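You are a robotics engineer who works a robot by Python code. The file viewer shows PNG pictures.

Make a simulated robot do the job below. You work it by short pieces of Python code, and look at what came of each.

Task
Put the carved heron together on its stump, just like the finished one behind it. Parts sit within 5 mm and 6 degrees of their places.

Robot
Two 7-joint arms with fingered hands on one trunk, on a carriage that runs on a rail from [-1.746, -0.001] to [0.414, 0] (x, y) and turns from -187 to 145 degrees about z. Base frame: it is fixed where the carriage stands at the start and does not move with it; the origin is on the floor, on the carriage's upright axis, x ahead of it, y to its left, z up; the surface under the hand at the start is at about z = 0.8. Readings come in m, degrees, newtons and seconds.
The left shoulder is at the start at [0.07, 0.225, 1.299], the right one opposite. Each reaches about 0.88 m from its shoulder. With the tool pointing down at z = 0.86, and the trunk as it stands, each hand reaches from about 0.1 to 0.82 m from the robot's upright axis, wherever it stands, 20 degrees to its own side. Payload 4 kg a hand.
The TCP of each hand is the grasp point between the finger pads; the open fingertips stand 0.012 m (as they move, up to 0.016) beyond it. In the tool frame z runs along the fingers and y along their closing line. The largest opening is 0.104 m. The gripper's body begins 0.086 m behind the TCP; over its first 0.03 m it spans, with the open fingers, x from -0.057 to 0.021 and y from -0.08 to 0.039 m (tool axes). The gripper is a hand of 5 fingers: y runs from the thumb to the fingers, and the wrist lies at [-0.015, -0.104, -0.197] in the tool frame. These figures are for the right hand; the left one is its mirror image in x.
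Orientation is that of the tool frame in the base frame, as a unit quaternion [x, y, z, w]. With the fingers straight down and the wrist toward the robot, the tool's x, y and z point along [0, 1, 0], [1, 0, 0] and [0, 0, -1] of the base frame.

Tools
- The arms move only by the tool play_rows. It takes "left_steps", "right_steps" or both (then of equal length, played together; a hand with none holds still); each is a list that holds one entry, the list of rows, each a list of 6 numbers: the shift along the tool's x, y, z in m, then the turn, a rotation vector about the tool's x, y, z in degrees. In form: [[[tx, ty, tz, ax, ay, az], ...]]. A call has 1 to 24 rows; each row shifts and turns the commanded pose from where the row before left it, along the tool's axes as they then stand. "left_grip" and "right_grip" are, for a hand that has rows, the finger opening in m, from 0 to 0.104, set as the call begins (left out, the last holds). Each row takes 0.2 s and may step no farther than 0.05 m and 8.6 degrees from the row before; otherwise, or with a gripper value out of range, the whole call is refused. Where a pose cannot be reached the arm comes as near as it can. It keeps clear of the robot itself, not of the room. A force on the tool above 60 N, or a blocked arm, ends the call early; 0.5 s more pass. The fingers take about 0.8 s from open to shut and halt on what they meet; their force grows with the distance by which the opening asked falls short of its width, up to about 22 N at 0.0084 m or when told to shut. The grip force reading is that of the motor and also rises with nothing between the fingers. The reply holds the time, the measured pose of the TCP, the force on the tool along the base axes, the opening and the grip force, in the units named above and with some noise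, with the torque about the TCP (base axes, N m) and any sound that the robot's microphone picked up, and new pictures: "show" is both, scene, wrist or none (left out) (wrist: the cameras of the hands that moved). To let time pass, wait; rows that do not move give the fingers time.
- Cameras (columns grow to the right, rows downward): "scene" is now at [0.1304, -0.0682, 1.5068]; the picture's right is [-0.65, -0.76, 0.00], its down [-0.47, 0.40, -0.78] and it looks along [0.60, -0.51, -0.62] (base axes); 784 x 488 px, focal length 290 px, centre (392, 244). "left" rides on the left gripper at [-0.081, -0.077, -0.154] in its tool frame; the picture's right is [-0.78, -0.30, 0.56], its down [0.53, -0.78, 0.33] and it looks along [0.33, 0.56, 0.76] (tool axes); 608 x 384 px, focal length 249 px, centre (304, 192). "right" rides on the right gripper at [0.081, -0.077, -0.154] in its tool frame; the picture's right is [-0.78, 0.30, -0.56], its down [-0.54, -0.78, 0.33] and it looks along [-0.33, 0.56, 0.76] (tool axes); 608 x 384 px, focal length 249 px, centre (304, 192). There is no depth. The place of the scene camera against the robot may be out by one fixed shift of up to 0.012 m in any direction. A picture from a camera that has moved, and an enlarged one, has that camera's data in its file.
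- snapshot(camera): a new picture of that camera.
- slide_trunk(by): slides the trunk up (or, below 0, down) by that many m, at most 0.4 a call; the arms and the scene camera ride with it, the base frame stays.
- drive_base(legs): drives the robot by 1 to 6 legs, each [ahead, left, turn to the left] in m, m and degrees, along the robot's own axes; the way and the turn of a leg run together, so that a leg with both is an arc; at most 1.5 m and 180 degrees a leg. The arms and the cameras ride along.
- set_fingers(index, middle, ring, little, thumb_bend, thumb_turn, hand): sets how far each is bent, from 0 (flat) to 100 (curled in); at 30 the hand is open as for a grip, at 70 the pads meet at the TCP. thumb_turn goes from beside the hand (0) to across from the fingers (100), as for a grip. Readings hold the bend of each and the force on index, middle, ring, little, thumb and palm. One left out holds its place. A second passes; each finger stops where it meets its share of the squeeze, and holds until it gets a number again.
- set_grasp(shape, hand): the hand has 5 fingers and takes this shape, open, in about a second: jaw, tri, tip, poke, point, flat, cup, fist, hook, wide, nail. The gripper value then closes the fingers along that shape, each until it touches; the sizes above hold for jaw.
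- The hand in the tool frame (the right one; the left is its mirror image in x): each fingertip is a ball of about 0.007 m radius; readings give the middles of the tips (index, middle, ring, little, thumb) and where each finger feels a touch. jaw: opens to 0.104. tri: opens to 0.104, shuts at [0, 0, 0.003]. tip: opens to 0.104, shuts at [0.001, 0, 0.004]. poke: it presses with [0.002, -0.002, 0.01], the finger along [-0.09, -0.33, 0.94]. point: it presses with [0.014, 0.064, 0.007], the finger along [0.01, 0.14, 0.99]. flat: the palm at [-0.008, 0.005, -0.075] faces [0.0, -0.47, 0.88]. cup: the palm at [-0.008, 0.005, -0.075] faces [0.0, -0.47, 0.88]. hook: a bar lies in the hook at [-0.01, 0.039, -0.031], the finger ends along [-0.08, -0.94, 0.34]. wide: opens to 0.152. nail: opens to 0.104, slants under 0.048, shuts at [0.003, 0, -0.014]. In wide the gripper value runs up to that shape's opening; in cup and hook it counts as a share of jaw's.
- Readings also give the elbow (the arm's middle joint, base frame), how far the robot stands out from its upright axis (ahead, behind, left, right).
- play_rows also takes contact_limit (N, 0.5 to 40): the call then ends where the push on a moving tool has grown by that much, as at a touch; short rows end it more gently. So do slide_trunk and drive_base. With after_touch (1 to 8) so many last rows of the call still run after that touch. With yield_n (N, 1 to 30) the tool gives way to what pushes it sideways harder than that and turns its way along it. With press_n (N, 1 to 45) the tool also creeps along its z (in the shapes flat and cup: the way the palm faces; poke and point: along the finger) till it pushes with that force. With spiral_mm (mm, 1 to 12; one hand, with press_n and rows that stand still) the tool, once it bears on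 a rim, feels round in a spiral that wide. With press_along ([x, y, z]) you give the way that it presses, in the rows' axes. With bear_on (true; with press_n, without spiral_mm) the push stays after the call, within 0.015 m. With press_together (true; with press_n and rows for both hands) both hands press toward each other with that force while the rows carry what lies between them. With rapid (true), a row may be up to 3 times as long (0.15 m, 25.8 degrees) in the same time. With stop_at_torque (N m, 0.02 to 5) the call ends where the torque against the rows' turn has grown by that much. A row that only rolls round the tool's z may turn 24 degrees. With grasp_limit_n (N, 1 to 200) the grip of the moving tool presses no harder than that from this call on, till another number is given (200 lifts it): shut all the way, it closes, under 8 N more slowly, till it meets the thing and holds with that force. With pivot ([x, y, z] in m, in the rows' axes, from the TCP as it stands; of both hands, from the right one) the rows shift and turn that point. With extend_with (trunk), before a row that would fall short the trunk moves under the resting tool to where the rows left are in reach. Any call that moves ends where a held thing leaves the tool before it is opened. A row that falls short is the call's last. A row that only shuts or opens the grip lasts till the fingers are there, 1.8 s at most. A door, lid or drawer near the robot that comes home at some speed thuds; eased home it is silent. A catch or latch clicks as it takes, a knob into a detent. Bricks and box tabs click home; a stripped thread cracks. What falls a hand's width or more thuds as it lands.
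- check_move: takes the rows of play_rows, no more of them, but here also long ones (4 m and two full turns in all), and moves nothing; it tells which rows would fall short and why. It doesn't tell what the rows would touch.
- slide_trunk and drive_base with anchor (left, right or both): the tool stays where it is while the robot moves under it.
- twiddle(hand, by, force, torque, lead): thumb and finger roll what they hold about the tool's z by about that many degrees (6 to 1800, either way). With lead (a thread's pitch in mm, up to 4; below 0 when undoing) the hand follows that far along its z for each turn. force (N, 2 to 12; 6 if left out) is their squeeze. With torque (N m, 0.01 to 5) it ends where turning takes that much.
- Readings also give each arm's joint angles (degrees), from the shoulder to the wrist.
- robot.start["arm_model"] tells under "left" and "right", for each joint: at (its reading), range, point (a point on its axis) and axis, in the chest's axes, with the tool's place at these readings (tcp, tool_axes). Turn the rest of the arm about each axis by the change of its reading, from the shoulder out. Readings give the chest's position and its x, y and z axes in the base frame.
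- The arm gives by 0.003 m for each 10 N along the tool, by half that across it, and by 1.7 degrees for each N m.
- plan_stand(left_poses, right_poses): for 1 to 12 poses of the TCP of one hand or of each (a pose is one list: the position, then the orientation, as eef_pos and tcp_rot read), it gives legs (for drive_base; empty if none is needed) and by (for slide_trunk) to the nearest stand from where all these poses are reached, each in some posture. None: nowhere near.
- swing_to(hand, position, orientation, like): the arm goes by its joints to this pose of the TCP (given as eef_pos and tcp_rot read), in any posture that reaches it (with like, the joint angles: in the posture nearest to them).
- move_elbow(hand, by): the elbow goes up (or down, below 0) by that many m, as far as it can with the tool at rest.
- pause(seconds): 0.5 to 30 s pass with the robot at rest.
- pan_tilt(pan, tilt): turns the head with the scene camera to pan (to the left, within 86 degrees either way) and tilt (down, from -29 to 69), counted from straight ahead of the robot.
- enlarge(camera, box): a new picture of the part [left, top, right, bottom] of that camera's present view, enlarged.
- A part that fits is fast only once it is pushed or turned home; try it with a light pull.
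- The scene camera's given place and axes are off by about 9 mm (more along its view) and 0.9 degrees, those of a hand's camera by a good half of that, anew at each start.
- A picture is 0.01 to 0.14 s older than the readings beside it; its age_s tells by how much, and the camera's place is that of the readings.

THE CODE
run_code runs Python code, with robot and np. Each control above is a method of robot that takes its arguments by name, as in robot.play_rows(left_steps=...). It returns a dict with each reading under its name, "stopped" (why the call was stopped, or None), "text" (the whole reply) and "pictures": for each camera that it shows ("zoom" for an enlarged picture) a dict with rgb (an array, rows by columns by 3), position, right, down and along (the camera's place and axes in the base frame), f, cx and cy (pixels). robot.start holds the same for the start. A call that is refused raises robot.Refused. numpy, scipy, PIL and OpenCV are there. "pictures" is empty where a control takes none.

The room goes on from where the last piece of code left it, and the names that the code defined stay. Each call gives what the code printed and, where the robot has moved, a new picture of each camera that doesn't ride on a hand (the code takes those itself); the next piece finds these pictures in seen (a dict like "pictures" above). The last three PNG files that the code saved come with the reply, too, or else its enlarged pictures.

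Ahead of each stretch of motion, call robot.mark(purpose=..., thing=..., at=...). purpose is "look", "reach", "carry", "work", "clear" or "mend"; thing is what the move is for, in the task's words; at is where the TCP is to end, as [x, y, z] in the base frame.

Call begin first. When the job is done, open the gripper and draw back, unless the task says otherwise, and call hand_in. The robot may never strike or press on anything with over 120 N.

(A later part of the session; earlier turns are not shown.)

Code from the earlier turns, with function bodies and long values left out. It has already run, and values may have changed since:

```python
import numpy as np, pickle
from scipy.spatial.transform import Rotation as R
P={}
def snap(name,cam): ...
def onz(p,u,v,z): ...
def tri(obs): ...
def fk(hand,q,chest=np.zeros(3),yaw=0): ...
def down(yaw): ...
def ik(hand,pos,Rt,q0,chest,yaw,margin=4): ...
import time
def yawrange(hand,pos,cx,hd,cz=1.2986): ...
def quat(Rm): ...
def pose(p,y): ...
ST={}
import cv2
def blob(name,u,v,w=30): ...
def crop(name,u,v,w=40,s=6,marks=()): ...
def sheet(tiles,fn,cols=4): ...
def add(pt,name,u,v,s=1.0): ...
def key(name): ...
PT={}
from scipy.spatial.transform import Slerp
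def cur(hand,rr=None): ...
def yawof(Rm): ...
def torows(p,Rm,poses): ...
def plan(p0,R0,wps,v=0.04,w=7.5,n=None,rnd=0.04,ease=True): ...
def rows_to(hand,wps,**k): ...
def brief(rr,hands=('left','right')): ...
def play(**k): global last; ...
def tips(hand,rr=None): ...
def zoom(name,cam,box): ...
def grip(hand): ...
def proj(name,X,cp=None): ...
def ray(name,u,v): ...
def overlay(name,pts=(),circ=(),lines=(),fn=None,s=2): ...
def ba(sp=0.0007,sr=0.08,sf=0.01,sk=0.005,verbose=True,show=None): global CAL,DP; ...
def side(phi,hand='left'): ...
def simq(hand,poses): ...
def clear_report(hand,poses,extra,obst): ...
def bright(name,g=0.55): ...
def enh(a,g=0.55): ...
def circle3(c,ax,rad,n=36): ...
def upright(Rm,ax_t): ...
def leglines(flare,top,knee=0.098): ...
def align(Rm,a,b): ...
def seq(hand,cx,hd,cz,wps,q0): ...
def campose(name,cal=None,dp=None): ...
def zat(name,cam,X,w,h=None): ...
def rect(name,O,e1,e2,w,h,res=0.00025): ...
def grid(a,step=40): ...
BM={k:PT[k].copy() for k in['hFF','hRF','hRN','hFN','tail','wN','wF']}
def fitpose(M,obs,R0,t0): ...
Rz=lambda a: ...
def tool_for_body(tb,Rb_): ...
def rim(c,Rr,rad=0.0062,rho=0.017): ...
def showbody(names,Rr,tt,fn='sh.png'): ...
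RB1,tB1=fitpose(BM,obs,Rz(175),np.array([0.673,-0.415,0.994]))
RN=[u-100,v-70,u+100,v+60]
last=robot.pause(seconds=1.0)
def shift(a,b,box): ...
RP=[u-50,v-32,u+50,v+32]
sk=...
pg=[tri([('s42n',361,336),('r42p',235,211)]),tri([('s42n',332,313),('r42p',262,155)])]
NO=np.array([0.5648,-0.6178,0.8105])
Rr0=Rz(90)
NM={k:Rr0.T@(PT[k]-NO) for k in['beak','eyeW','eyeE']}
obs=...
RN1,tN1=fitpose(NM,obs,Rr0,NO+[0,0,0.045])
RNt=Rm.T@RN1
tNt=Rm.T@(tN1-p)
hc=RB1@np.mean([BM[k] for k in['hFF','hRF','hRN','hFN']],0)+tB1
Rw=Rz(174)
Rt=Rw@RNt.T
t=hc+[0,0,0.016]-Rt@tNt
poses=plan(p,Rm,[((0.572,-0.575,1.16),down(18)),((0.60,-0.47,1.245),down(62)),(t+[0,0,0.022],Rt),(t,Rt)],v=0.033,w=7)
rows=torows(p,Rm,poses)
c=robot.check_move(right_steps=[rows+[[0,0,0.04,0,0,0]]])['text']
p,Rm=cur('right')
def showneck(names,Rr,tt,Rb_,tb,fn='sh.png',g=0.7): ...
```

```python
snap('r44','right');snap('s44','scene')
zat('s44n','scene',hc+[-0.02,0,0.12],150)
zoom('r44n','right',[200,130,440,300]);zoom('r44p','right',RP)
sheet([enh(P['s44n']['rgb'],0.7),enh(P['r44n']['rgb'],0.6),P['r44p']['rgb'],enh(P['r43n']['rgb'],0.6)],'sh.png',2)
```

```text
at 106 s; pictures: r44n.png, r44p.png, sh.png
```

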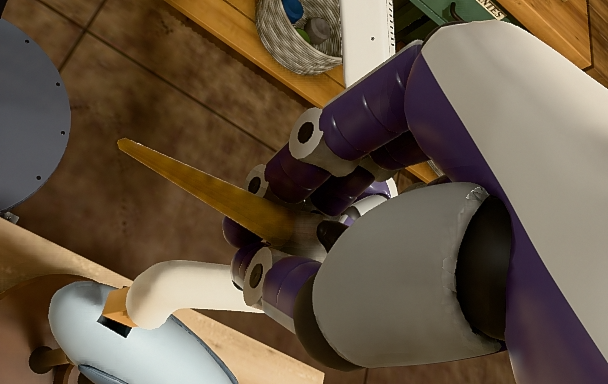

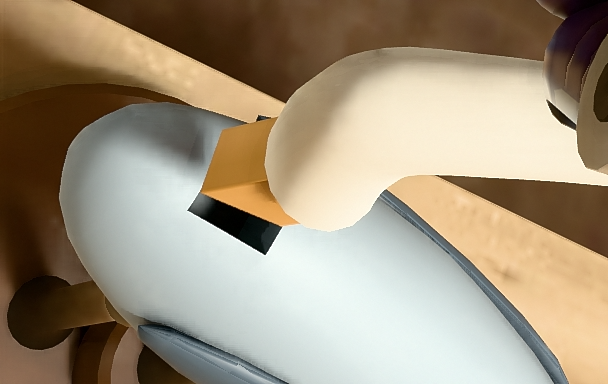

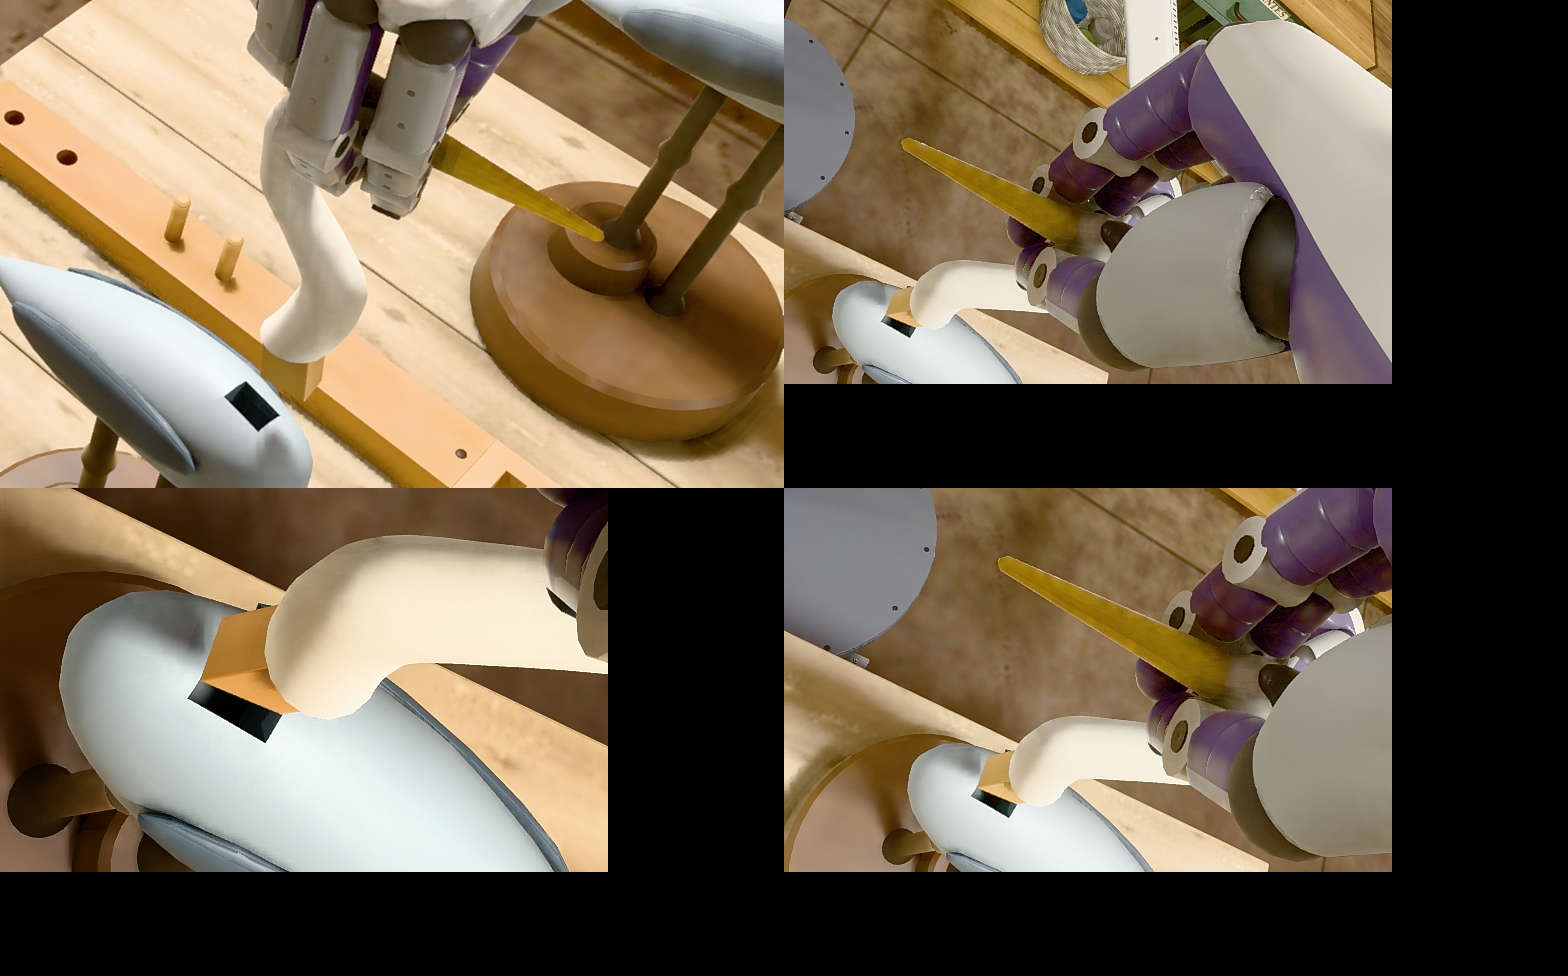

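```python
def fitrel(hole_obs,neck_obs,R0,t0,Rb_,tb,verbose=True):
    """neck pose; each picture is shifted so that the socket's corners fit it"""
    off={}
    for k,n,u,v in hole_obs: off.setdefault(key(n)[0],[]).append((np.array([u,v])-proj(n,Rb_@BM[k]+tb))/P[n]['f'])
    if verbose: print({c:np.round(np.array(o)*1500,1).tolist() for c,o in off.items()})
    off={c:np.mean(o,0) for c,o in off.items()}
    ob=[(k,n,*(np.array([u,v])-off.get(key(n)[0],np.zeros(2))*P[n]['f']),s) for k,n,u,v,s in neck_obs]
    Rr,tt=fitpose(NM,ob,R0,t0)
    hc=Rb_@np.mean([BM[k] for k in['hFF','hRF','hRN','hFN']],0)+tb
    print('neck yaw,pitch,roll',R.from_matrix(Rr).as_euler('ZYX',degrees=True),'body',R.from_matrix(Rb_).as_euler('ZYX',degrees=True))
    for k in['pFL','pFR','pRL','pRR']: print(' ',k,np.round(Rb_.T@(Rr@NM[k]+tt-hc)*1000,2))
    return Rr,tt
print({k:np.round((BM[k]-np.mean([BM[k] for k in['hFF','hRF','hRN','hFN']],0))*1000,2) for k in['hFF','hRF','hRN','hFN']})
HO=[('hRF','s43p',289,276),('hRN','s43p',348,233),('hFN','s43p',441,327),('hFF','s43p',382,373),('hFN','r44p',188,209.5),('hRN','r44p',265,254),('hFF','r44p',259,115)]
NOB=[('pFR','s43p',507,289,2),('pFL','s43p',555,232,2),('pRR','s43p',387,213,4),('pFR','r44p',222,129,1),('pFL','r44p',201,193,1),('pRL','r44p',283,226,1.5),('beak','s44n',602,237,2),('beak','r44n',121,144,2)]
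p,Rm=cur('right')
RN2,tN2=fitrel(HO,NOB,Rm@RNt,p+Rm@tNt,RB1,tB1)
print('in tool: peg',Rm.T@(tN2-p),'eyes',Rm.T@(RN2@(NM['eyeW']+NM['eyeE'])/2+tN2-p))
showneck(['s43p','r44p','s44n','r44n'],RN2,tN2,RB1,tB1)
```

```text
{'hFF': array([ 8.93, -5.84, -0.52]), 'hRF': array([-8.89, -5.88,  0.76]), 'hRN': array([-9.02,  5.9 ,  0.56]), 'hFN': array([ 8.99,  5.82, -0.8 ])}
{'s': [[-0.7, 0.3], [-1.2, 0.7], [-1.8, -0.7], [-1.2, 0.1]], 'r': [[-1.8, 12.0], [-3.4, 11.4], [38.4, -29.4]]}
{'pFR/s43p': [4.2, -0.3], 'pFL/s43p': [3.1, 1.7], 'pRR/s43p': [9.1, 12.5], 'pFR/r44p': [2.8, 3.7], 'pFL/r44p': [2.8, -1.0], 'pRL/r44p': [-2.1, -1.5], 'beak/s44n': [-4.5, 4.2], 'beak/r44n': [-1.8, 4.9]}
sd [0.1829 0.1638 0.3379 0.5717 0.208  0.9474]
neck yaw,pitch,roll [-176.4245  -11.3776    2.6409] body [173.6474   0.0018   0.978 ]
  pFL [15.24 12.22 26.12]
  pFR [17.24  1.41 25.8 ]
  pRL [-1.17  9.29 22.81]
  pRR [ 0.82 -1.52 22.5 ]
in tool: peg [-0.0021 -0.0089  0.1272] eyes [-0.0051  0.0008 -0.0133]
at 106 s; pictures: sh.png
```

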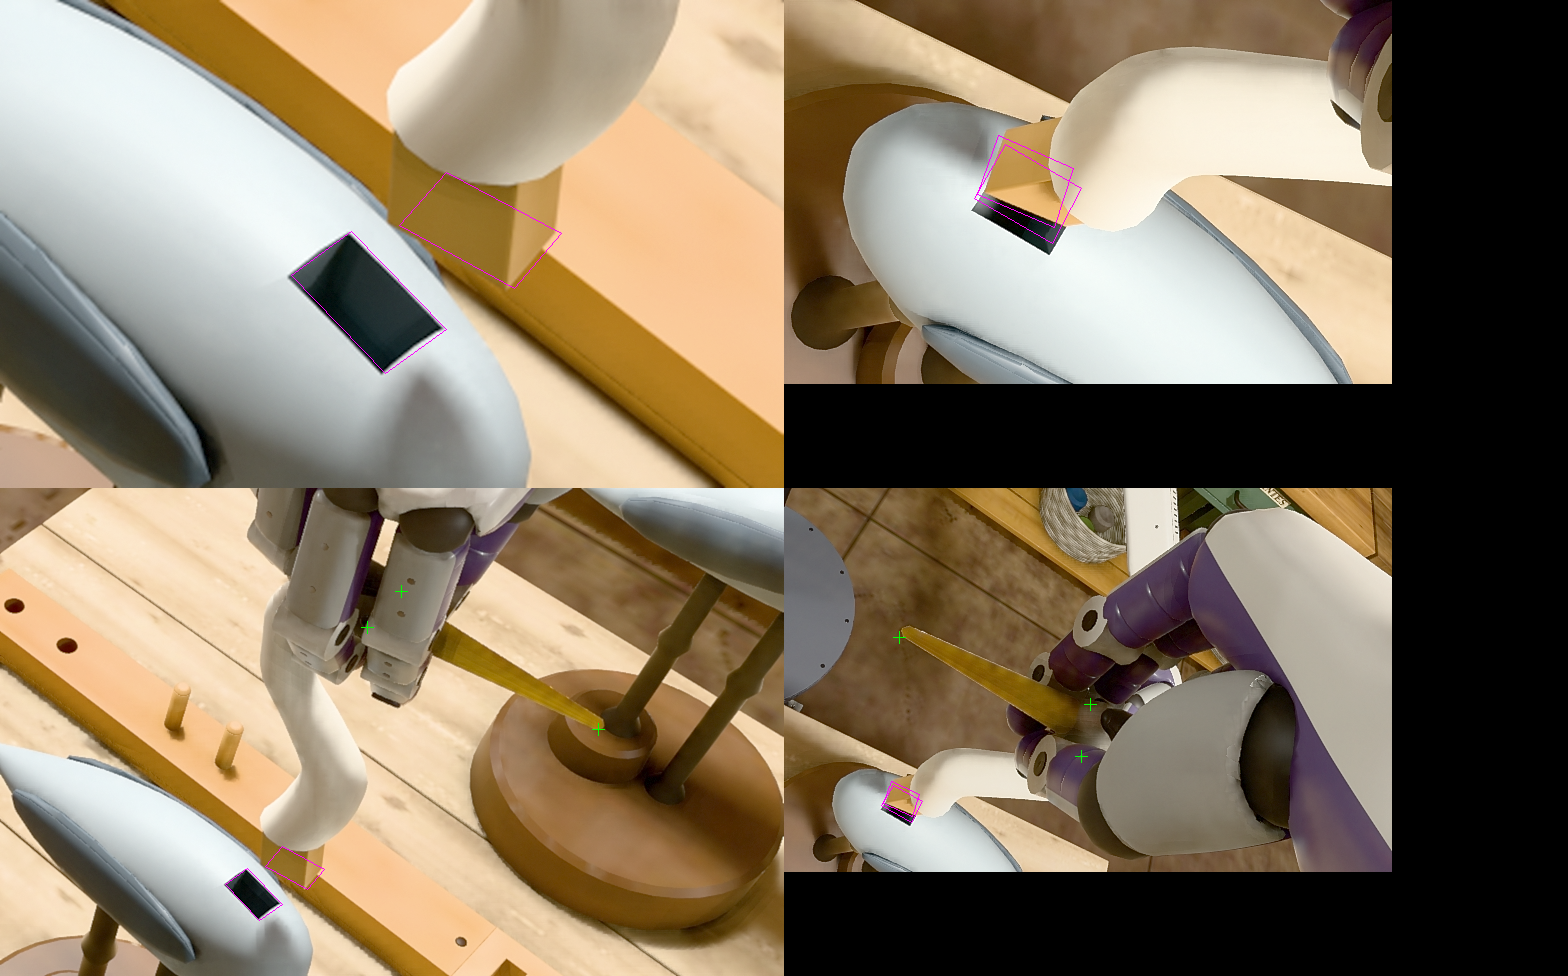

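```python
zoom('r44b','right',[190,225,320,306]);zat('s44b','scene',[0.675,-0.415,1.03],100)
bobs=[('hRF','s43p',289,276,2),('hRN','s43p',348,233,2),('hFN','s43p',441,327,2),('hFF','s43p',382,373,2),('hFN','r44p',188,209.5,1.5),('hRN','r44p',265,254,1.5),('wN','r44p',138,327,3),('wF','r44p',259,115,3),('tail','s38c',141,69,3),('wF','s38c',441,386,4),('tail','l38c',180,43,1.5),('wF','l38c',531,349,3)]
RB2,tB2=fitpose(BM,bobs,RB1,tB1);print(R.from_matrix(RB2).as_euler('ZYX',degrees=True),tB2)
hc=RB2@np.mean([BM[k] for k in['hFF','hRF','hRN','hFN']],0)+tB2;print(hc)
print(tri([('s43p',441,327),('r44p',188,209.5)]),tri([('s43p',348,233),('r44p',265,254)]))
print(tri([('s43p',507,289),('r44p',222,129)]),tri([('s43p',555,232),('r44p',201,193)]),tri([('s44n',602,237),('r44n',121,144)]))
HO=HO[:6]
RN2,tN2=fitrel(HO,NOB,RN2,tN2,RB2,tB2)
print('in tool: peg',Rm.T@(tN2-p),'eyes',Rm.T@(RN2@(NM['eyeW']+NM['eyeE'])/2+tN2-p))
big=lambda n,x0,y0,w,h,g=1:cv2.resize(enh(P[n]['rgb'],g)[y0:y0+h,x0:x0+w],(784,488),interpolation=cv2.INTER_CUBIC)
sheet([big('s43p',270,130,392,244),big('r44p',160,100,261,163),P['s44b']['rgb'],P['r44b']['rgb']],'sh.png',2)
```

```text
{'hRF/s43p': [-0.2, -1.8], 'hRN/s43p': [0.2, -2.1], 'hFN/s43p': [1.2, 1.4], 'hFF/s43p': [0.5, -1.6], 'hFN/r44p': [-1.6, -1.8], 'hRN/r44p': [-0.1, -1.8], 'wN/r44p': [1.2, -1.7], 'wF/r44p': [-1.2, -0.2], 'tail/s38c': [-4.9, -0.6], 'wF/s38c': [-1.0, -1.5], 'tail/l38c': [-5.1, -1.3], 'wF/l38c': [-10.3, 2.6]}
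sd [0.4193 0.8467 0.3465 0.764  0.3293 0.4332]
[173.8517   0.417   -0.163 ] [ 0.6754 -0.4155  0.9926]
[ 0.6352 -0.4114  1.0612]
(array([ 0.626 , -0.4164,  1.0602]), array([0.0001, 0.0001])) (array([ 0.6437, -0.4184,  1.0612]), array([0.0002, 0.0002]))
(array([ 0.6177, -0.4077,  1.0903]), array([0.0002, 0.0002])) (array([ 0.6188, -0.4194,  1.0904]), array([0.0003, 0.0003])) (array([ 0.567 , -0.4113,  1.2326]), array([0.0002, 0.0002]))
{'s': [[0.1, 0.7], [-0.1, 0.8], [-0.5, -0.5], [-0.2, 0.6]], 'r': [[1.6, 1.8], [0.1, 1.8]]}
{'pFR/s43p': [0.8, -3.5], 'pFL/s43p': [-0.0, -1.4], 'pRR/s43p': [5.7, 8.9], 'pFR/r44p': [0.7, 2.4], 'pFL/r44p': [0.6, -2.3], 'pRL/r44p': [-4.4, -2.5], 'beak/s44n': [-3.8, 2.6], 'beak/r44n': [-2.0, 3.0]}
sd [0.1394 0.1772 0.2964 0.4151 0.1852 0.8883]
neck yaw,pitch,roll [-176.4979  -11.2099    2.4836] body [173.8517   0.417   -0.163 ]
  pFL [15.61  9.27 30.28]
  pFR [17.54 -1.55 29.79]
  pRL [-0.81  6.48 26.85]
  pRR [ 1.13 -4.34 26.36]
in tool: peg [-0.0027 -0.0078  0.1258] eyes [-0.0053  0.0014 -0.0148]
at 106 s; pictures: r44b.png, s44b.png, sh.png
```

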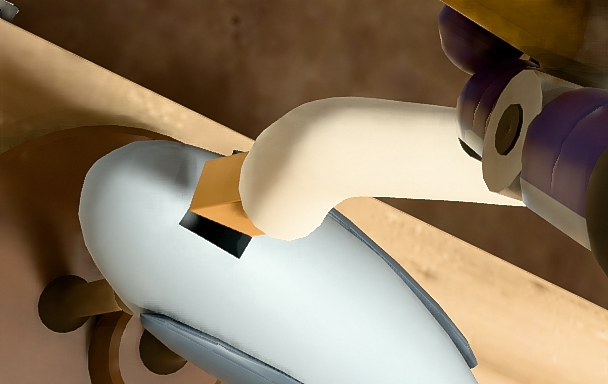

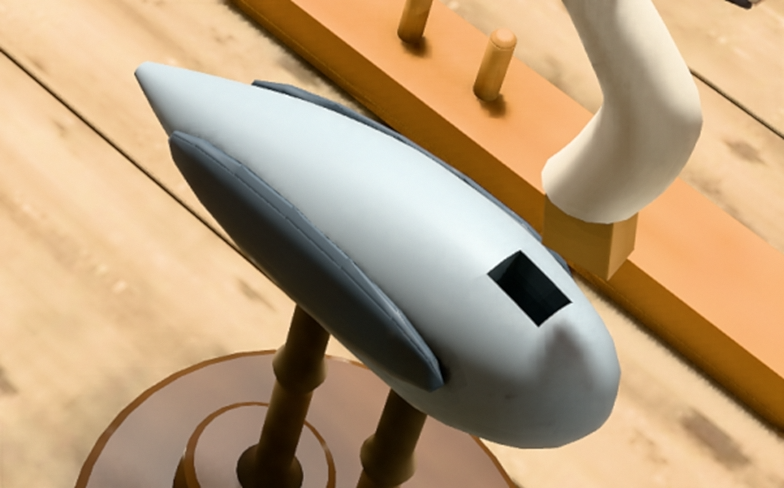

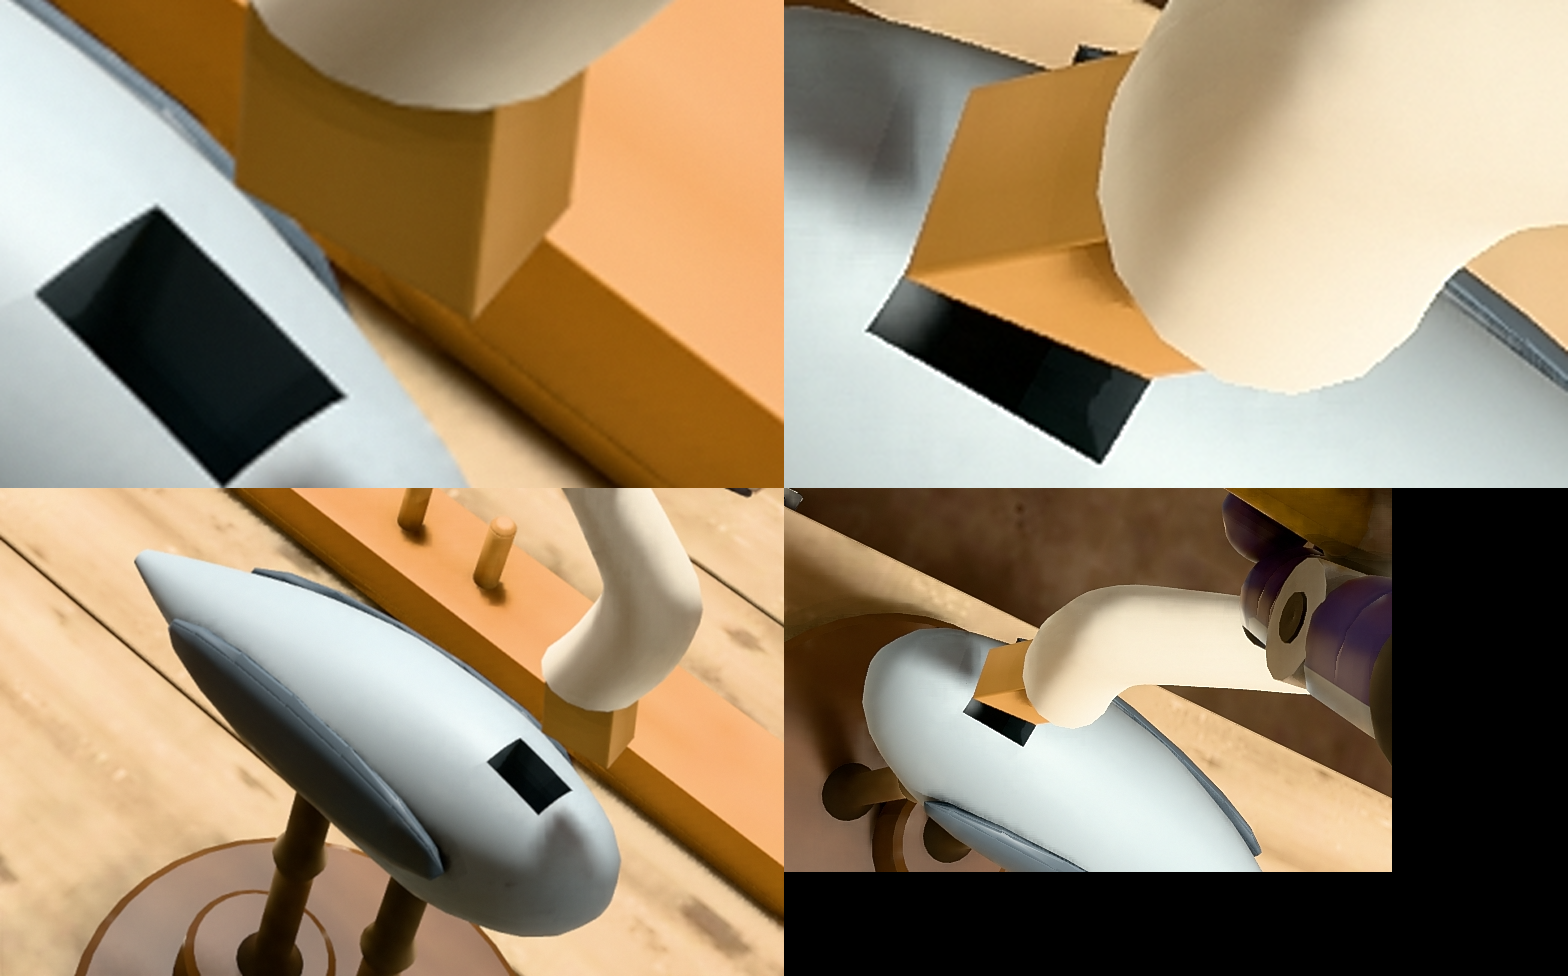

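```python
for k,(a,b) in {'pFL':(1,1),'pFR':(1,-1),'pRL':(-1,1),'pRR':(-1,-1)}.items(): NM[k]=np.array([a*0.0089,b*0.0058,0])
RN2,tN2=fitrel(HO,NOB,RN2,tN2,RB2,tB2,False)
def smooth(p,Rm,t,Rt,n):
    sl=Slerp([0,1],R.from_matrix([Rm,Rt]));u=np.arange(1,n+1)/n;s=3*u**2-2*u**3
    return [(p+(t-p)*k,sl(min(k,1)).as_matrix()) for k in s]
p,Rm=cur('right');RNt=Rm.T@RN2;tNt=Rm.T@(tN2-p)
rear=np.array([-0.0089,0,0]);yb=R.from_matrix(RB2).as_euler('ZYX',degrees=True)[0];yn=R.from_matrix(RN2).as_euler('ZYX',degrees=True)[0]%360
Rt=Rz(yb-yn)@Rm;t=hc+Rz(yb)@[-0.0075,0,0.006]-Rt@(tNt+RNt@rear);print(t-p,yb-yn)
robot.mark(purpose='mend',thing='neck and head of the heron (slid up in the pinch)',at=t.round(3).tolist())
play(right=torows(p,Rm,smooth(p,Rm,t,Rt,9)+[(t,Rt)]));brief(last,['right']);grip('right');ST['45']=last
time.sleep(1.5)
u,v=proj('s43',hc+[0,0,0.012]);SP=[u-27,v-17,u+27,v+17];u,v=proj('s43',hc+[-0.02,0,0.11]);SN=[u-75,v-47,u+75,v+47]
def look(i):
    zoom('s%dp'%i,'scene',SP);zoom('s%dn'%i,'scene',SN);zoom('r%dp'%i,'right',RP);zoom('r%dn'%i,'right',[200,130,440,300])
look(45)
p,Rm=cur('right');showneck(['s45p','r45p','s45n','r45n'],Rm@RNt,p+Rm@tNt,RB2,tB2)
sheet([big('s45p',220,130,392,244),big('r45p',160,100,261,163)],'o1.png',2)
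```

```text
{'pFR/s43p': [0.5, -1.4], 'pFL/s43p': [1.6, -2.8], 'pRR/s43p': [-0.6, 8.6], 'pFR/r44p': [0.7, 0.3], 'pFL/r44p': [0.0, -1.0], 'pRL/r44p': [-1.1, -0.4], 'beak/s44n': [-4.1, 2.6], 'beak/r44n': [-2.0, 3.3]}
sd [0.1166 0.1254 0.2703 0.3688 0.1842 0.6973]
neck yaw,pitch,roll [-176.0493  -11.1358    2.6269] body [173.8517   0.417   -0.163 ]
  pFL [15.61  9.53 30.37]
  pFR [17.75 -1.86 29.84]
  pRL [-1.56  6.48 26.8 ]
  pRR [ 0.58 -4.91 26.26]
[ 0.0082  0.0018 -0.0205] -10.099056720107143
t 108.0 stopped None
right [ 0.6322 -0.406   1.1952] yaw 77.4 z-axis [-0.0004  0.0141 -0.9999] F [0.2, 0.7, -0.4] T [-0.01, -0.02, -0.02] gap 0.0 4.4 
   ff [0.2, 0.1, 0.1, 0.0, 0.1, 0.0] q [65.6, 44.0, -53.2, 103.6, 111.7, -95.5, -60.1] elbow [0.3274, -0.5383, 1.2736]
 tips [[0.0085, 0.0028, 0.0025], [-0.0075, 0.0032, 0.0031], [-0.0256, -0.006, -0.0616], [-0.0359, -0.0059, -0.0675], [0.0001, -0.007, 0.0016]] 
 touch None 
 bend [71.0, 71.0, 100.0, 100.0, 71.0, 100.0]
at 108 s; pictures: scene, r45n.png, sh.png, o1.png
```

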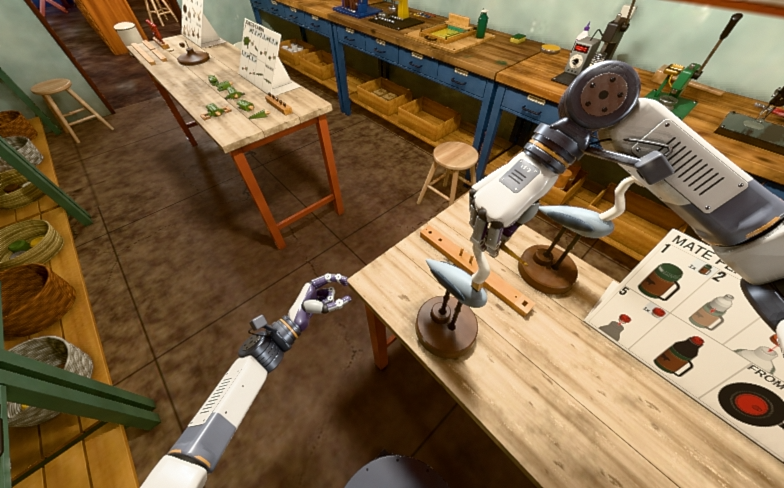

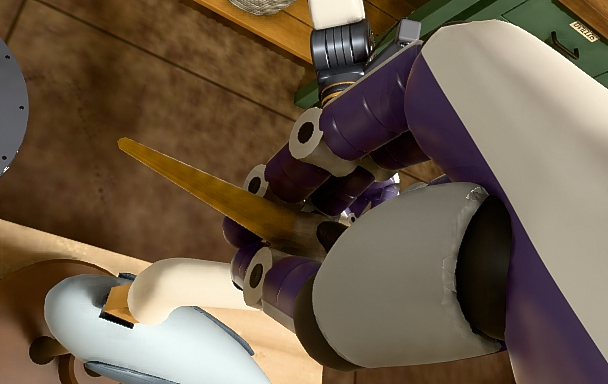

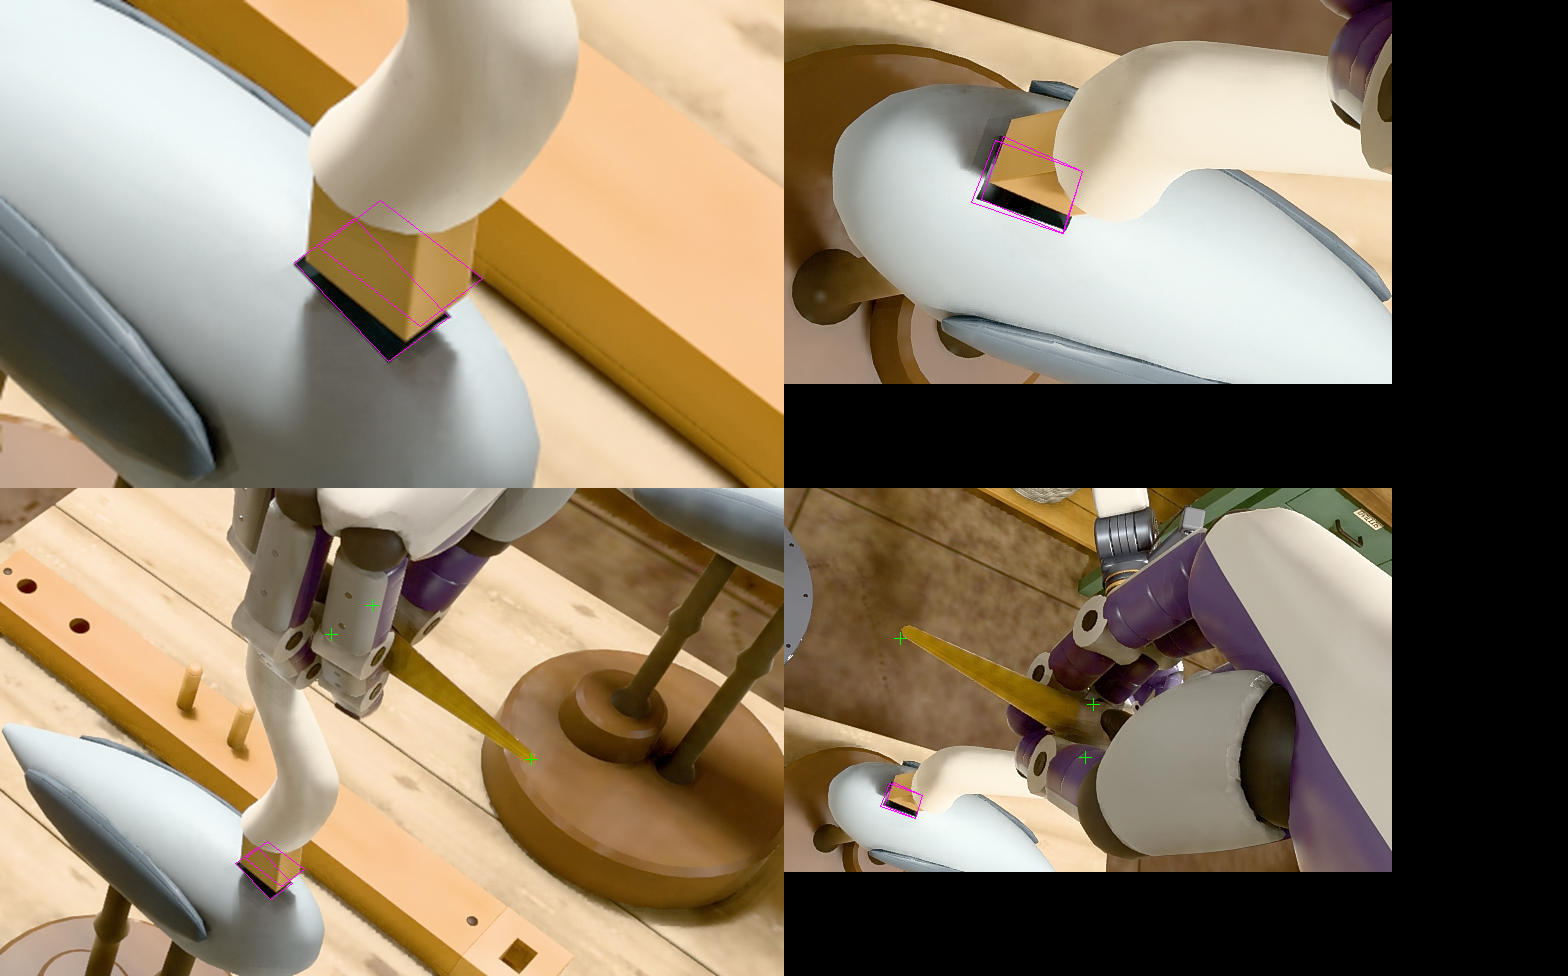

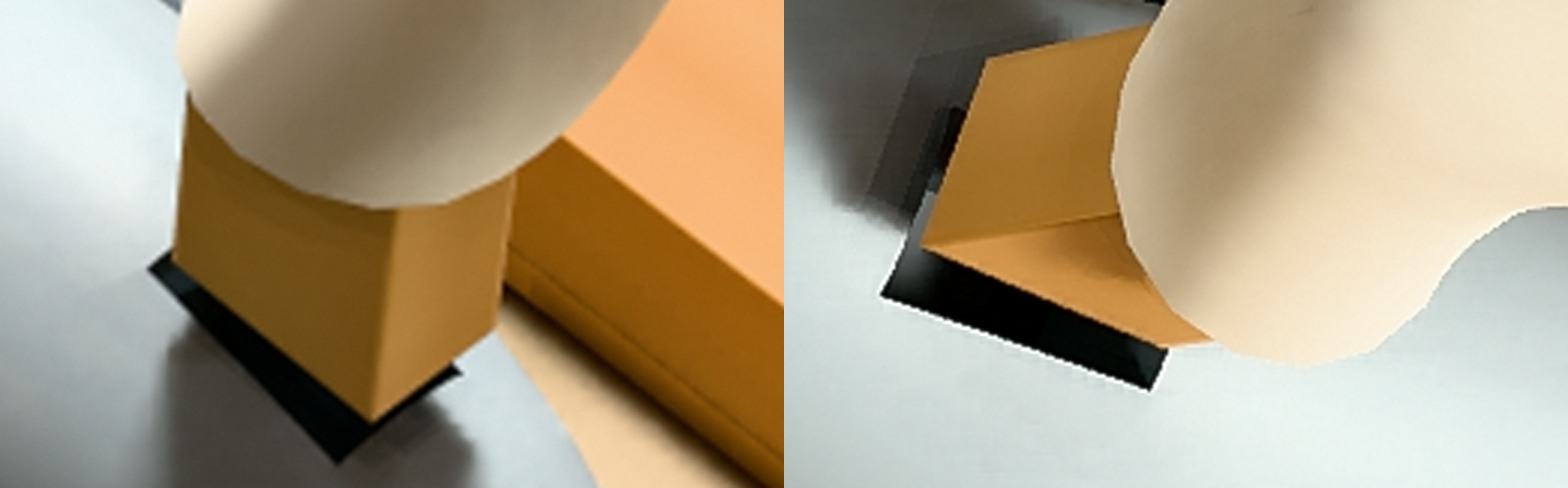

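```python
def S(x,y): return 220+x/2,130+y/2
def Q(x,y): return 160+(x-784)/3.004,100+y/2.994
HO=[('hRF','s45p',*S(147,268)),('hFF','s45p',*S(338,465)),('hFN','s45p',*S(463,373)),('hFN','r45p',*Q(880,295)),('hRN','r45p',*Q(1152,391)),('hFF','r45p',*Q(951,106))]
NOB=[('pRR','s45p',*S(172,261),1.5),('pFR','s45p',*S(371,423),1.5),('pFL','s45p',*S(495,329),1.5),('pFR','r45p',*Q(986,58),1),('pFL','r45p',*Q(920,247),1),('pRL','r45p',*Q(1168,348),1),('beak','s45n',533,272,4),('beak','r45n',122,143,4)]
p,Rm=cur('right')
RN2,tN2=fitrel(HO,NOB,Rm@RNt,p+Rm@tNt,RB2,tB2)
print('in tool: peg',Rm.T@(tN2-p),'eyes',Rm.T@(RN2@(NM['eyeW']+NM['eyeE'])/2+tN2-p))
```

```text
{'s': [[-0.1, 0.6], [0.2, 0.7], [0.9, -0.2]], 'r': [[5.3, -3.4], [4.9, -2.7], [5.0, -4.8]]}
{'pRR/s45p': [-1.3, 0.5], 'pFR/s45p': [0.6, -1.0], 'pFL/s45p': [0.3, -1.2], 'pFR/r45p': [0.4, 0.3], 'pFL/r45p': [0.3, -0.5], 'pRL/r45p': [-1.7, -0.4], 'beak/s45n': [-4.5, 3.9], 'beak/r45n': [-3.6, 3.5]}
sd [0.0977 0.0915 0.2106 0.4494 0.3102 0.4949]
neck yaw,pitch,roll [173.6753 -10.838    2.3329] body [173.8517   0.417   -0.163 ]
  pFL [10.38  4.34  9.14]
  pFR [10.44 -7.25  8.64]
  pRL [-7.08  4.41  5.66]
  pRR [-7.02 -7.18  5.17]
in tool: peg [-0.0027 -0.0051  0.1268] eyes [-0.005   0.0028 -0.0138]
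at 108 s; pictures: none, as the robot has not moved
```

```python
p,Rm=cur('right');RNt=Rm.T@RN2;tNt=Rm.T@(tN2-p)
d=Rz(yb)@[0.0,0.0012,-0.0035]
play(right=torows(p,Rm,smooth(p,Rm,p+d,Rm,3)+[(p+d,Rm)]));brief(last,['right']);ST['46']=last
print('moved',Rz(yb).T@(cur('right')[0]-p)*1000)
time.sleep(1.0);look(46)
sheet([big('s46p',220,130,392,244,0.7),big('r46p',160,100,261,163,0.7),P['s46n']['rgb'],P['r46n']['rgb']],'o1.png',2)
```

```text
t 109.0 stopped None
right [ 0.6322 -0.4069  1.1934] yaw 77.4 z-axis [-0.0004  0.0141 -0.9999] F [-0.2, -0.3, -0.3] T [0.01, 0.0, 0.0] gap 0.0 4.6 
   ff [0.2, 0.0, 0.1, 0.1, 0.0, 0.0] q [65.3, 44.0, -53.3, 103.3, 111.5, -95.5, -60.5] elbow [0.3266, -0.538, 1.2749]
moved [-0.0964  0.8948 -1.8   ]
at 109 s; pictures: scene, r46p.png, r46n.png, o1.png
```

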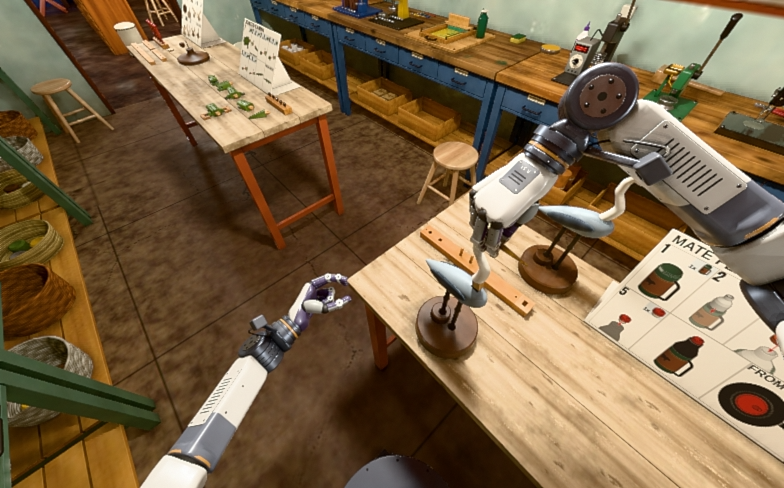

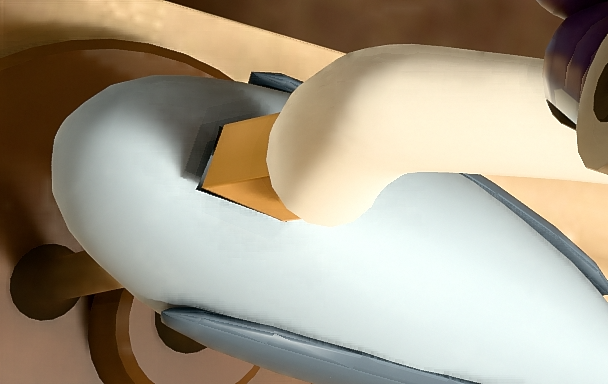

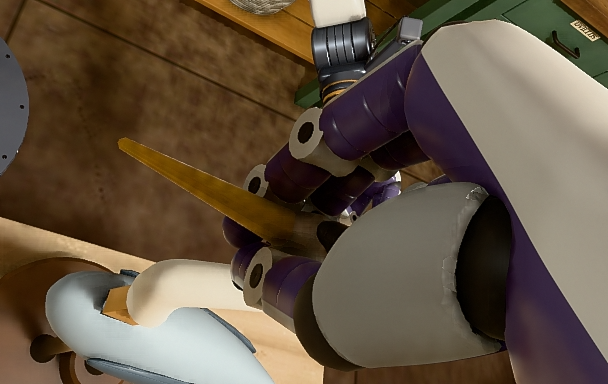

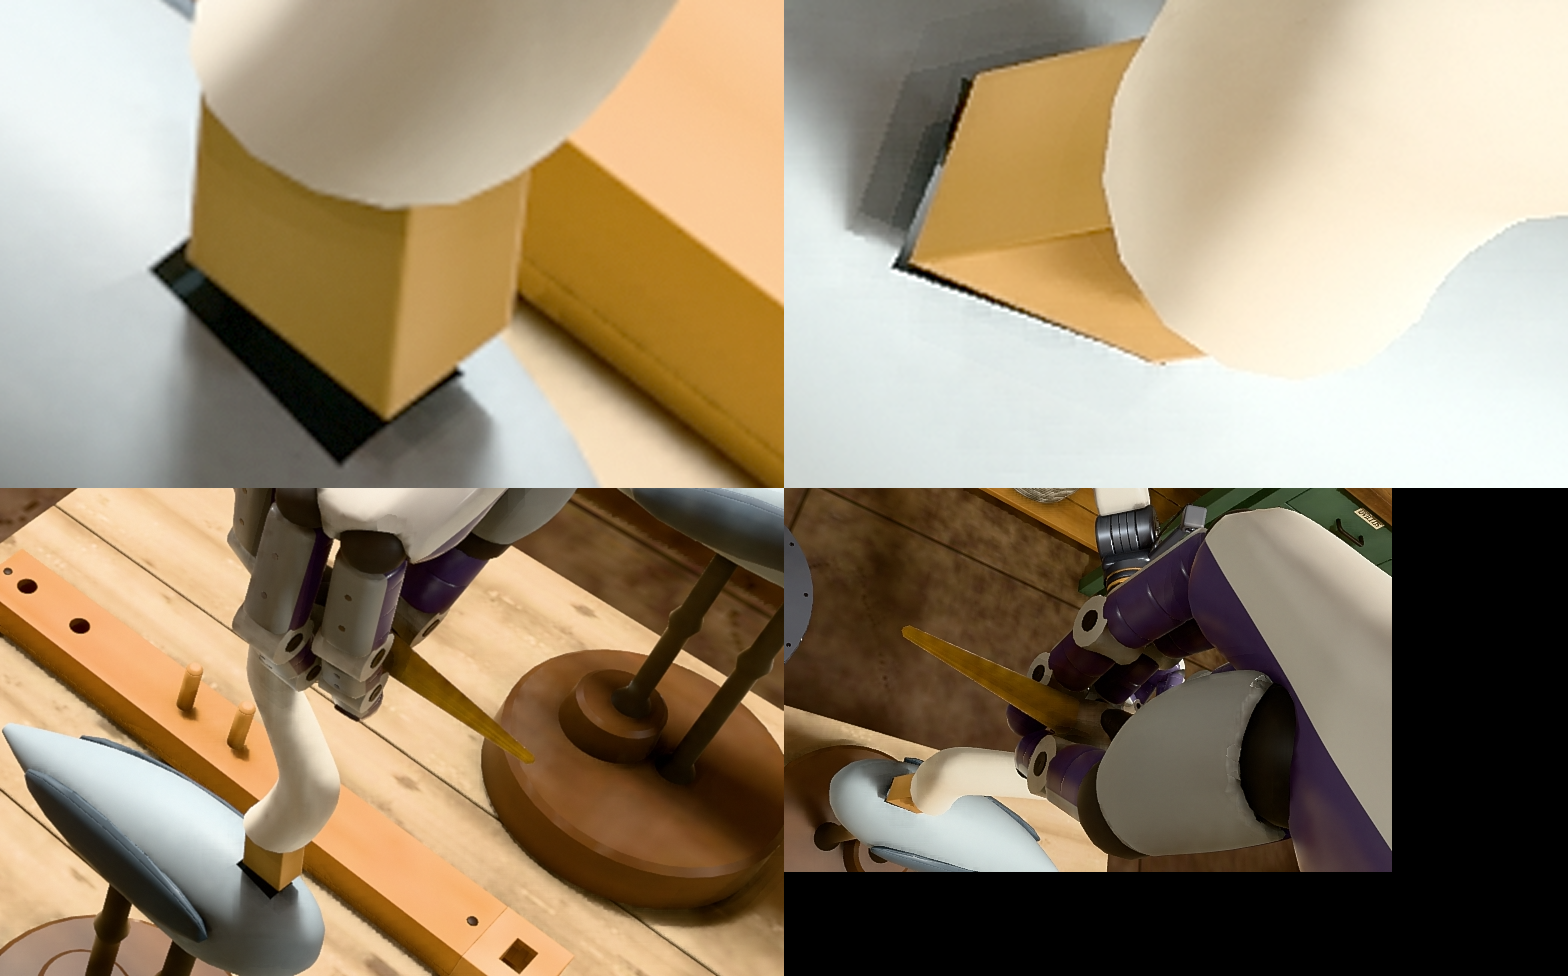

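```python
HO=[('hRF','s46p',*S(149,269)),('hFF','s46p',*S(339,465)),('hFN','s46p',*S(464,374)),('hFN','r46p',*Q(891,267)),('hFF','r46p',*Q(963,77))]
NOB=[('pRR','s46p',*S(187,259),1.5),('pFR','s46p',*S(386,421),1.5),('pFL','s46p',*S(511,326),1.5),('pFR','r46p',*Q(976,74),1),('pFL','r46p',*Q(910,263),1),('pRL','r46p',*Q(1159,363),1),('beak','s46n',531,273,4),('beak','r46n',122,143,4)]
p,Rm=cur('right')
RN2,tN2=fitrel(HO,NOB,Rm@RNt,p+Rm@tNt,RB2,tB2)
print('in tool: peg',Rm.T@(tN2-p),'eyes',Rm.T@(RN2@(NM['eyeW']+NM['eyeE'])/2+tN2-p))
zoom('r46q','right',RP);print(shift('r46p','r46q',(225,150,262,200)))
```

```text
{'s': [[0.3, 0.6], [0.4, 0.5], [1.1, -0.3]], 'r': [[6.3, -0.2], [6.4, -2.1]]}
{'pRR/s46p': [-1.0, 0.5], 'pFR/s46p': [0.6, -1.7], 'pFL/s46p': [-0.6, -1.7], 'pFR/r46p': [-0.0, 0.2], 'pFL/r46p': [0.1, -0.7], 'pRL/r46p': [-2.1, -0.4], 'beak/s46n': [-4.3, 3.5], 'beak/r46n': [-3.9, 3.0]}
sd [0.0983 0.0924 0.2162 0.4465 0.3134 0.509 ]
neck yaw,pitch,roll [173.7135 -11.0144   2.8242] body [173.8517   0.417   -0.163 ]
  pFL [10.01  6.8   6.78]
  pFR [10.09 -4.79  6.18]
  pRL [-7.44  6.85  3.25]
  pRR [-7.35 -4.73  2.66]
in tool: peg [-0.0031 -0.0066  0.1274] eyes [-0.0058  0.0025 -0.0131]
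(np.int64(0), np.int64(0), 1.0)
at 109 s; pictures: r46q.png
```

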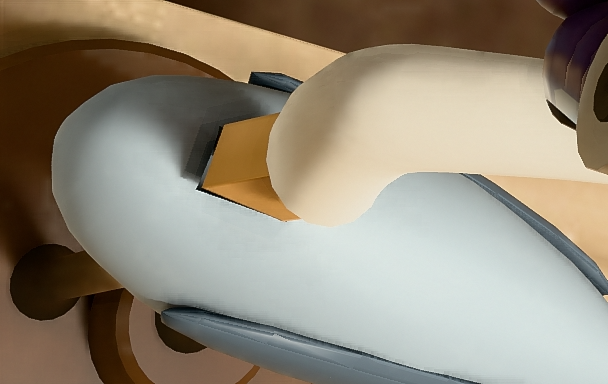

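```python
last=robot.pause(seconds=1.6);brief(last,['right']);ST['47']=last
look(47)
print('peg',shift('r46p','r47p',(225,105,262,200)),'neck',shift('r46p','r47p',(275,40,420,110)),'wing',shift('r46p','r47p',(150,295,220,335)),'scene peg',shift('s46p','s47p',(400,200,490,280)))
sheet([big('s47p',220,130,392,244,0.7),big('r47p',160,100,261,163,0.7)],'o1.png',2)
```

```text
t 110.6 stopped None
right [ 0.6322 -0.407   1.1934] yaw 77.4 z-axis [-0.0004  0.0141 -0.9999] F [-0.9, 1.3, 0.2] T [-0.03, -0.03, 0.0] gap 0.0 4.3 
   ff [0.2, 0.0, 0.0, 0.0, 0.0, 0.0] q [65.3, 44.0, -53.3, 103.3, 111.5, -95.5, -60.5] elbow [0.3266, -0.538, 1.2749]
peg (np.int64(1), np.int64(0), 0.99) neck (np.int64(0), np.int64(0), 0.99) wing (np.int64(0), np.int64(-1), 0.98) scene peg (np.int64(0), np.int64(0), 1.0)
at 111 s; pictures: scene, r47p.png, r47n.png, o1.png
```

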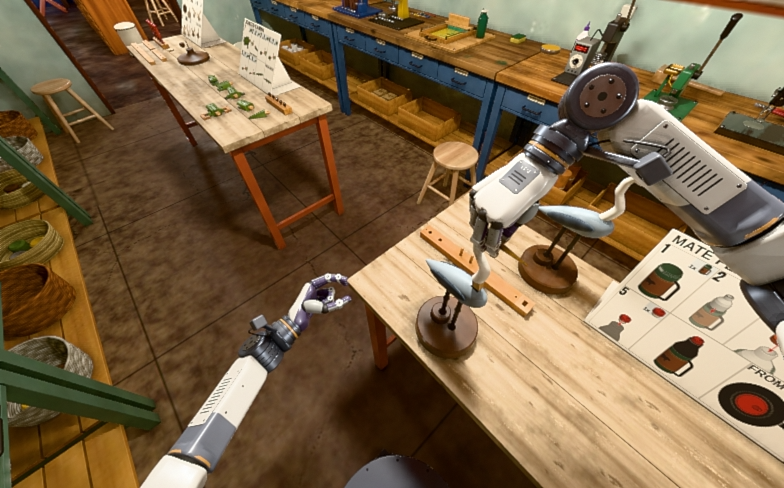

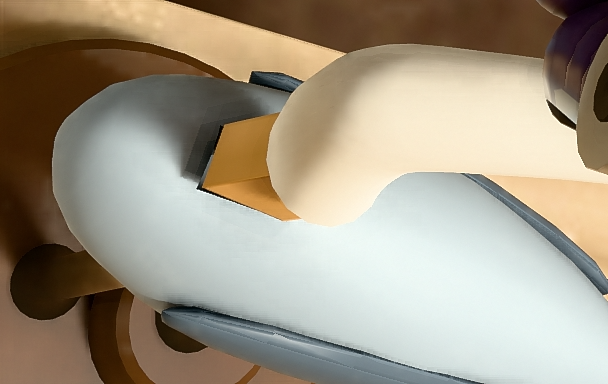

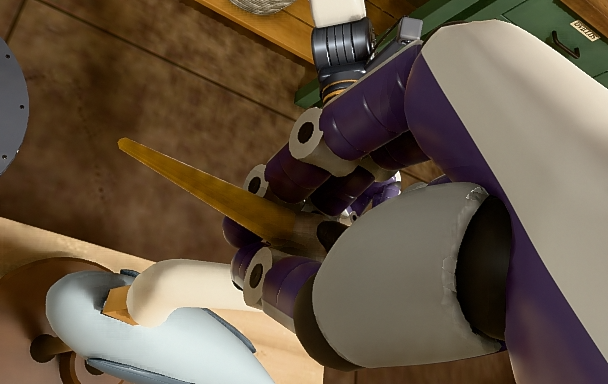

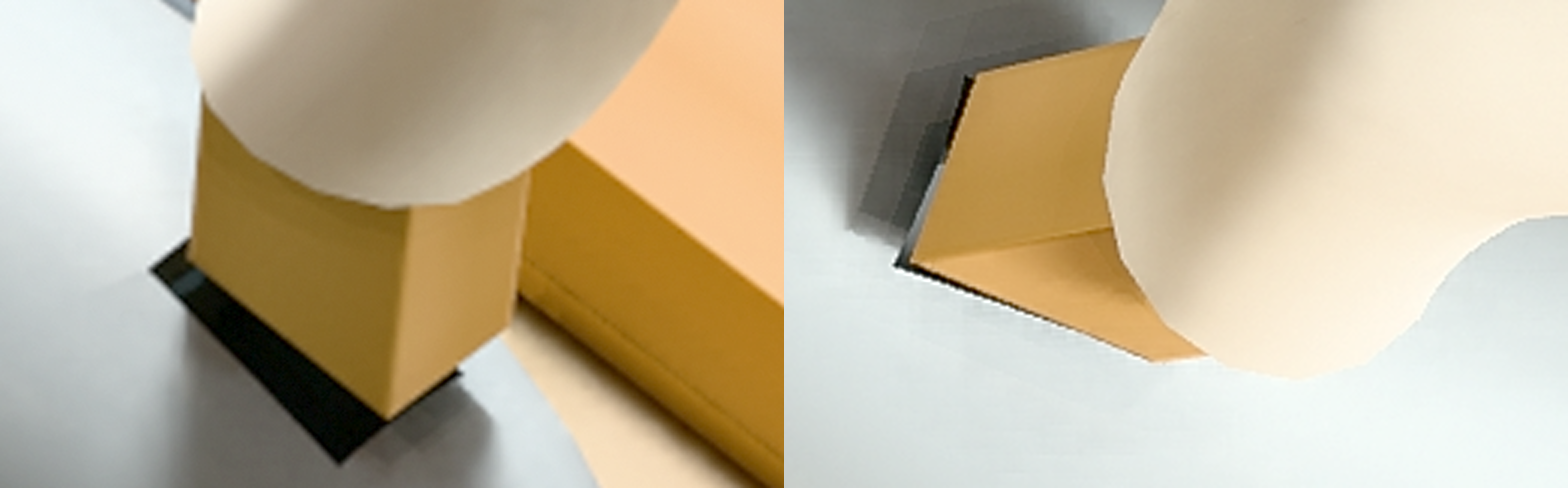

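```python
p,Rm=cur('right');RNt=Rm.T@RN2;tNt=Rm.T@(tN2-p)
d=Rz(yb)@[0.0,-0.0008,-0.001]
play(right=torows(p,Rm,smooth(p,Rm,p+d,Rm,3)+[(p+d,Rm)]));brief(last,['right']);ST['48']=last
print('moved',Rz(yb).T@(cur('right')[0]-p)*1000)
time.sleep(1.0);look(48)
sheet([big('s48p',220,130,392,244,0.7),big('r48p',160,100,261,163,0.7)],'o1.png',2)
```

```text
t 111.5 stopped None
right [ 0.6332 -0.4071  1.1908] yaw 77.4 z-axis [-0.0004  0.0141 -0.9999] F [-0.9, -1.1, -1.0] T [-0.01, 0.02, 0.0] gap 0.0 3.8 
   ff [0.3, 0.0, 0.0, 0.0, 0.0, 0.0] q [65.2, 43.9, -53.4, 103.3, 111.4, -95.3, -60.5] elbow [0.3274, -0.538, 1.274]
moved [-1.005  -0.0077 -2.6   ]
at 112 s; pictures: scene, r48p.png, r48n.png, o1.png
```

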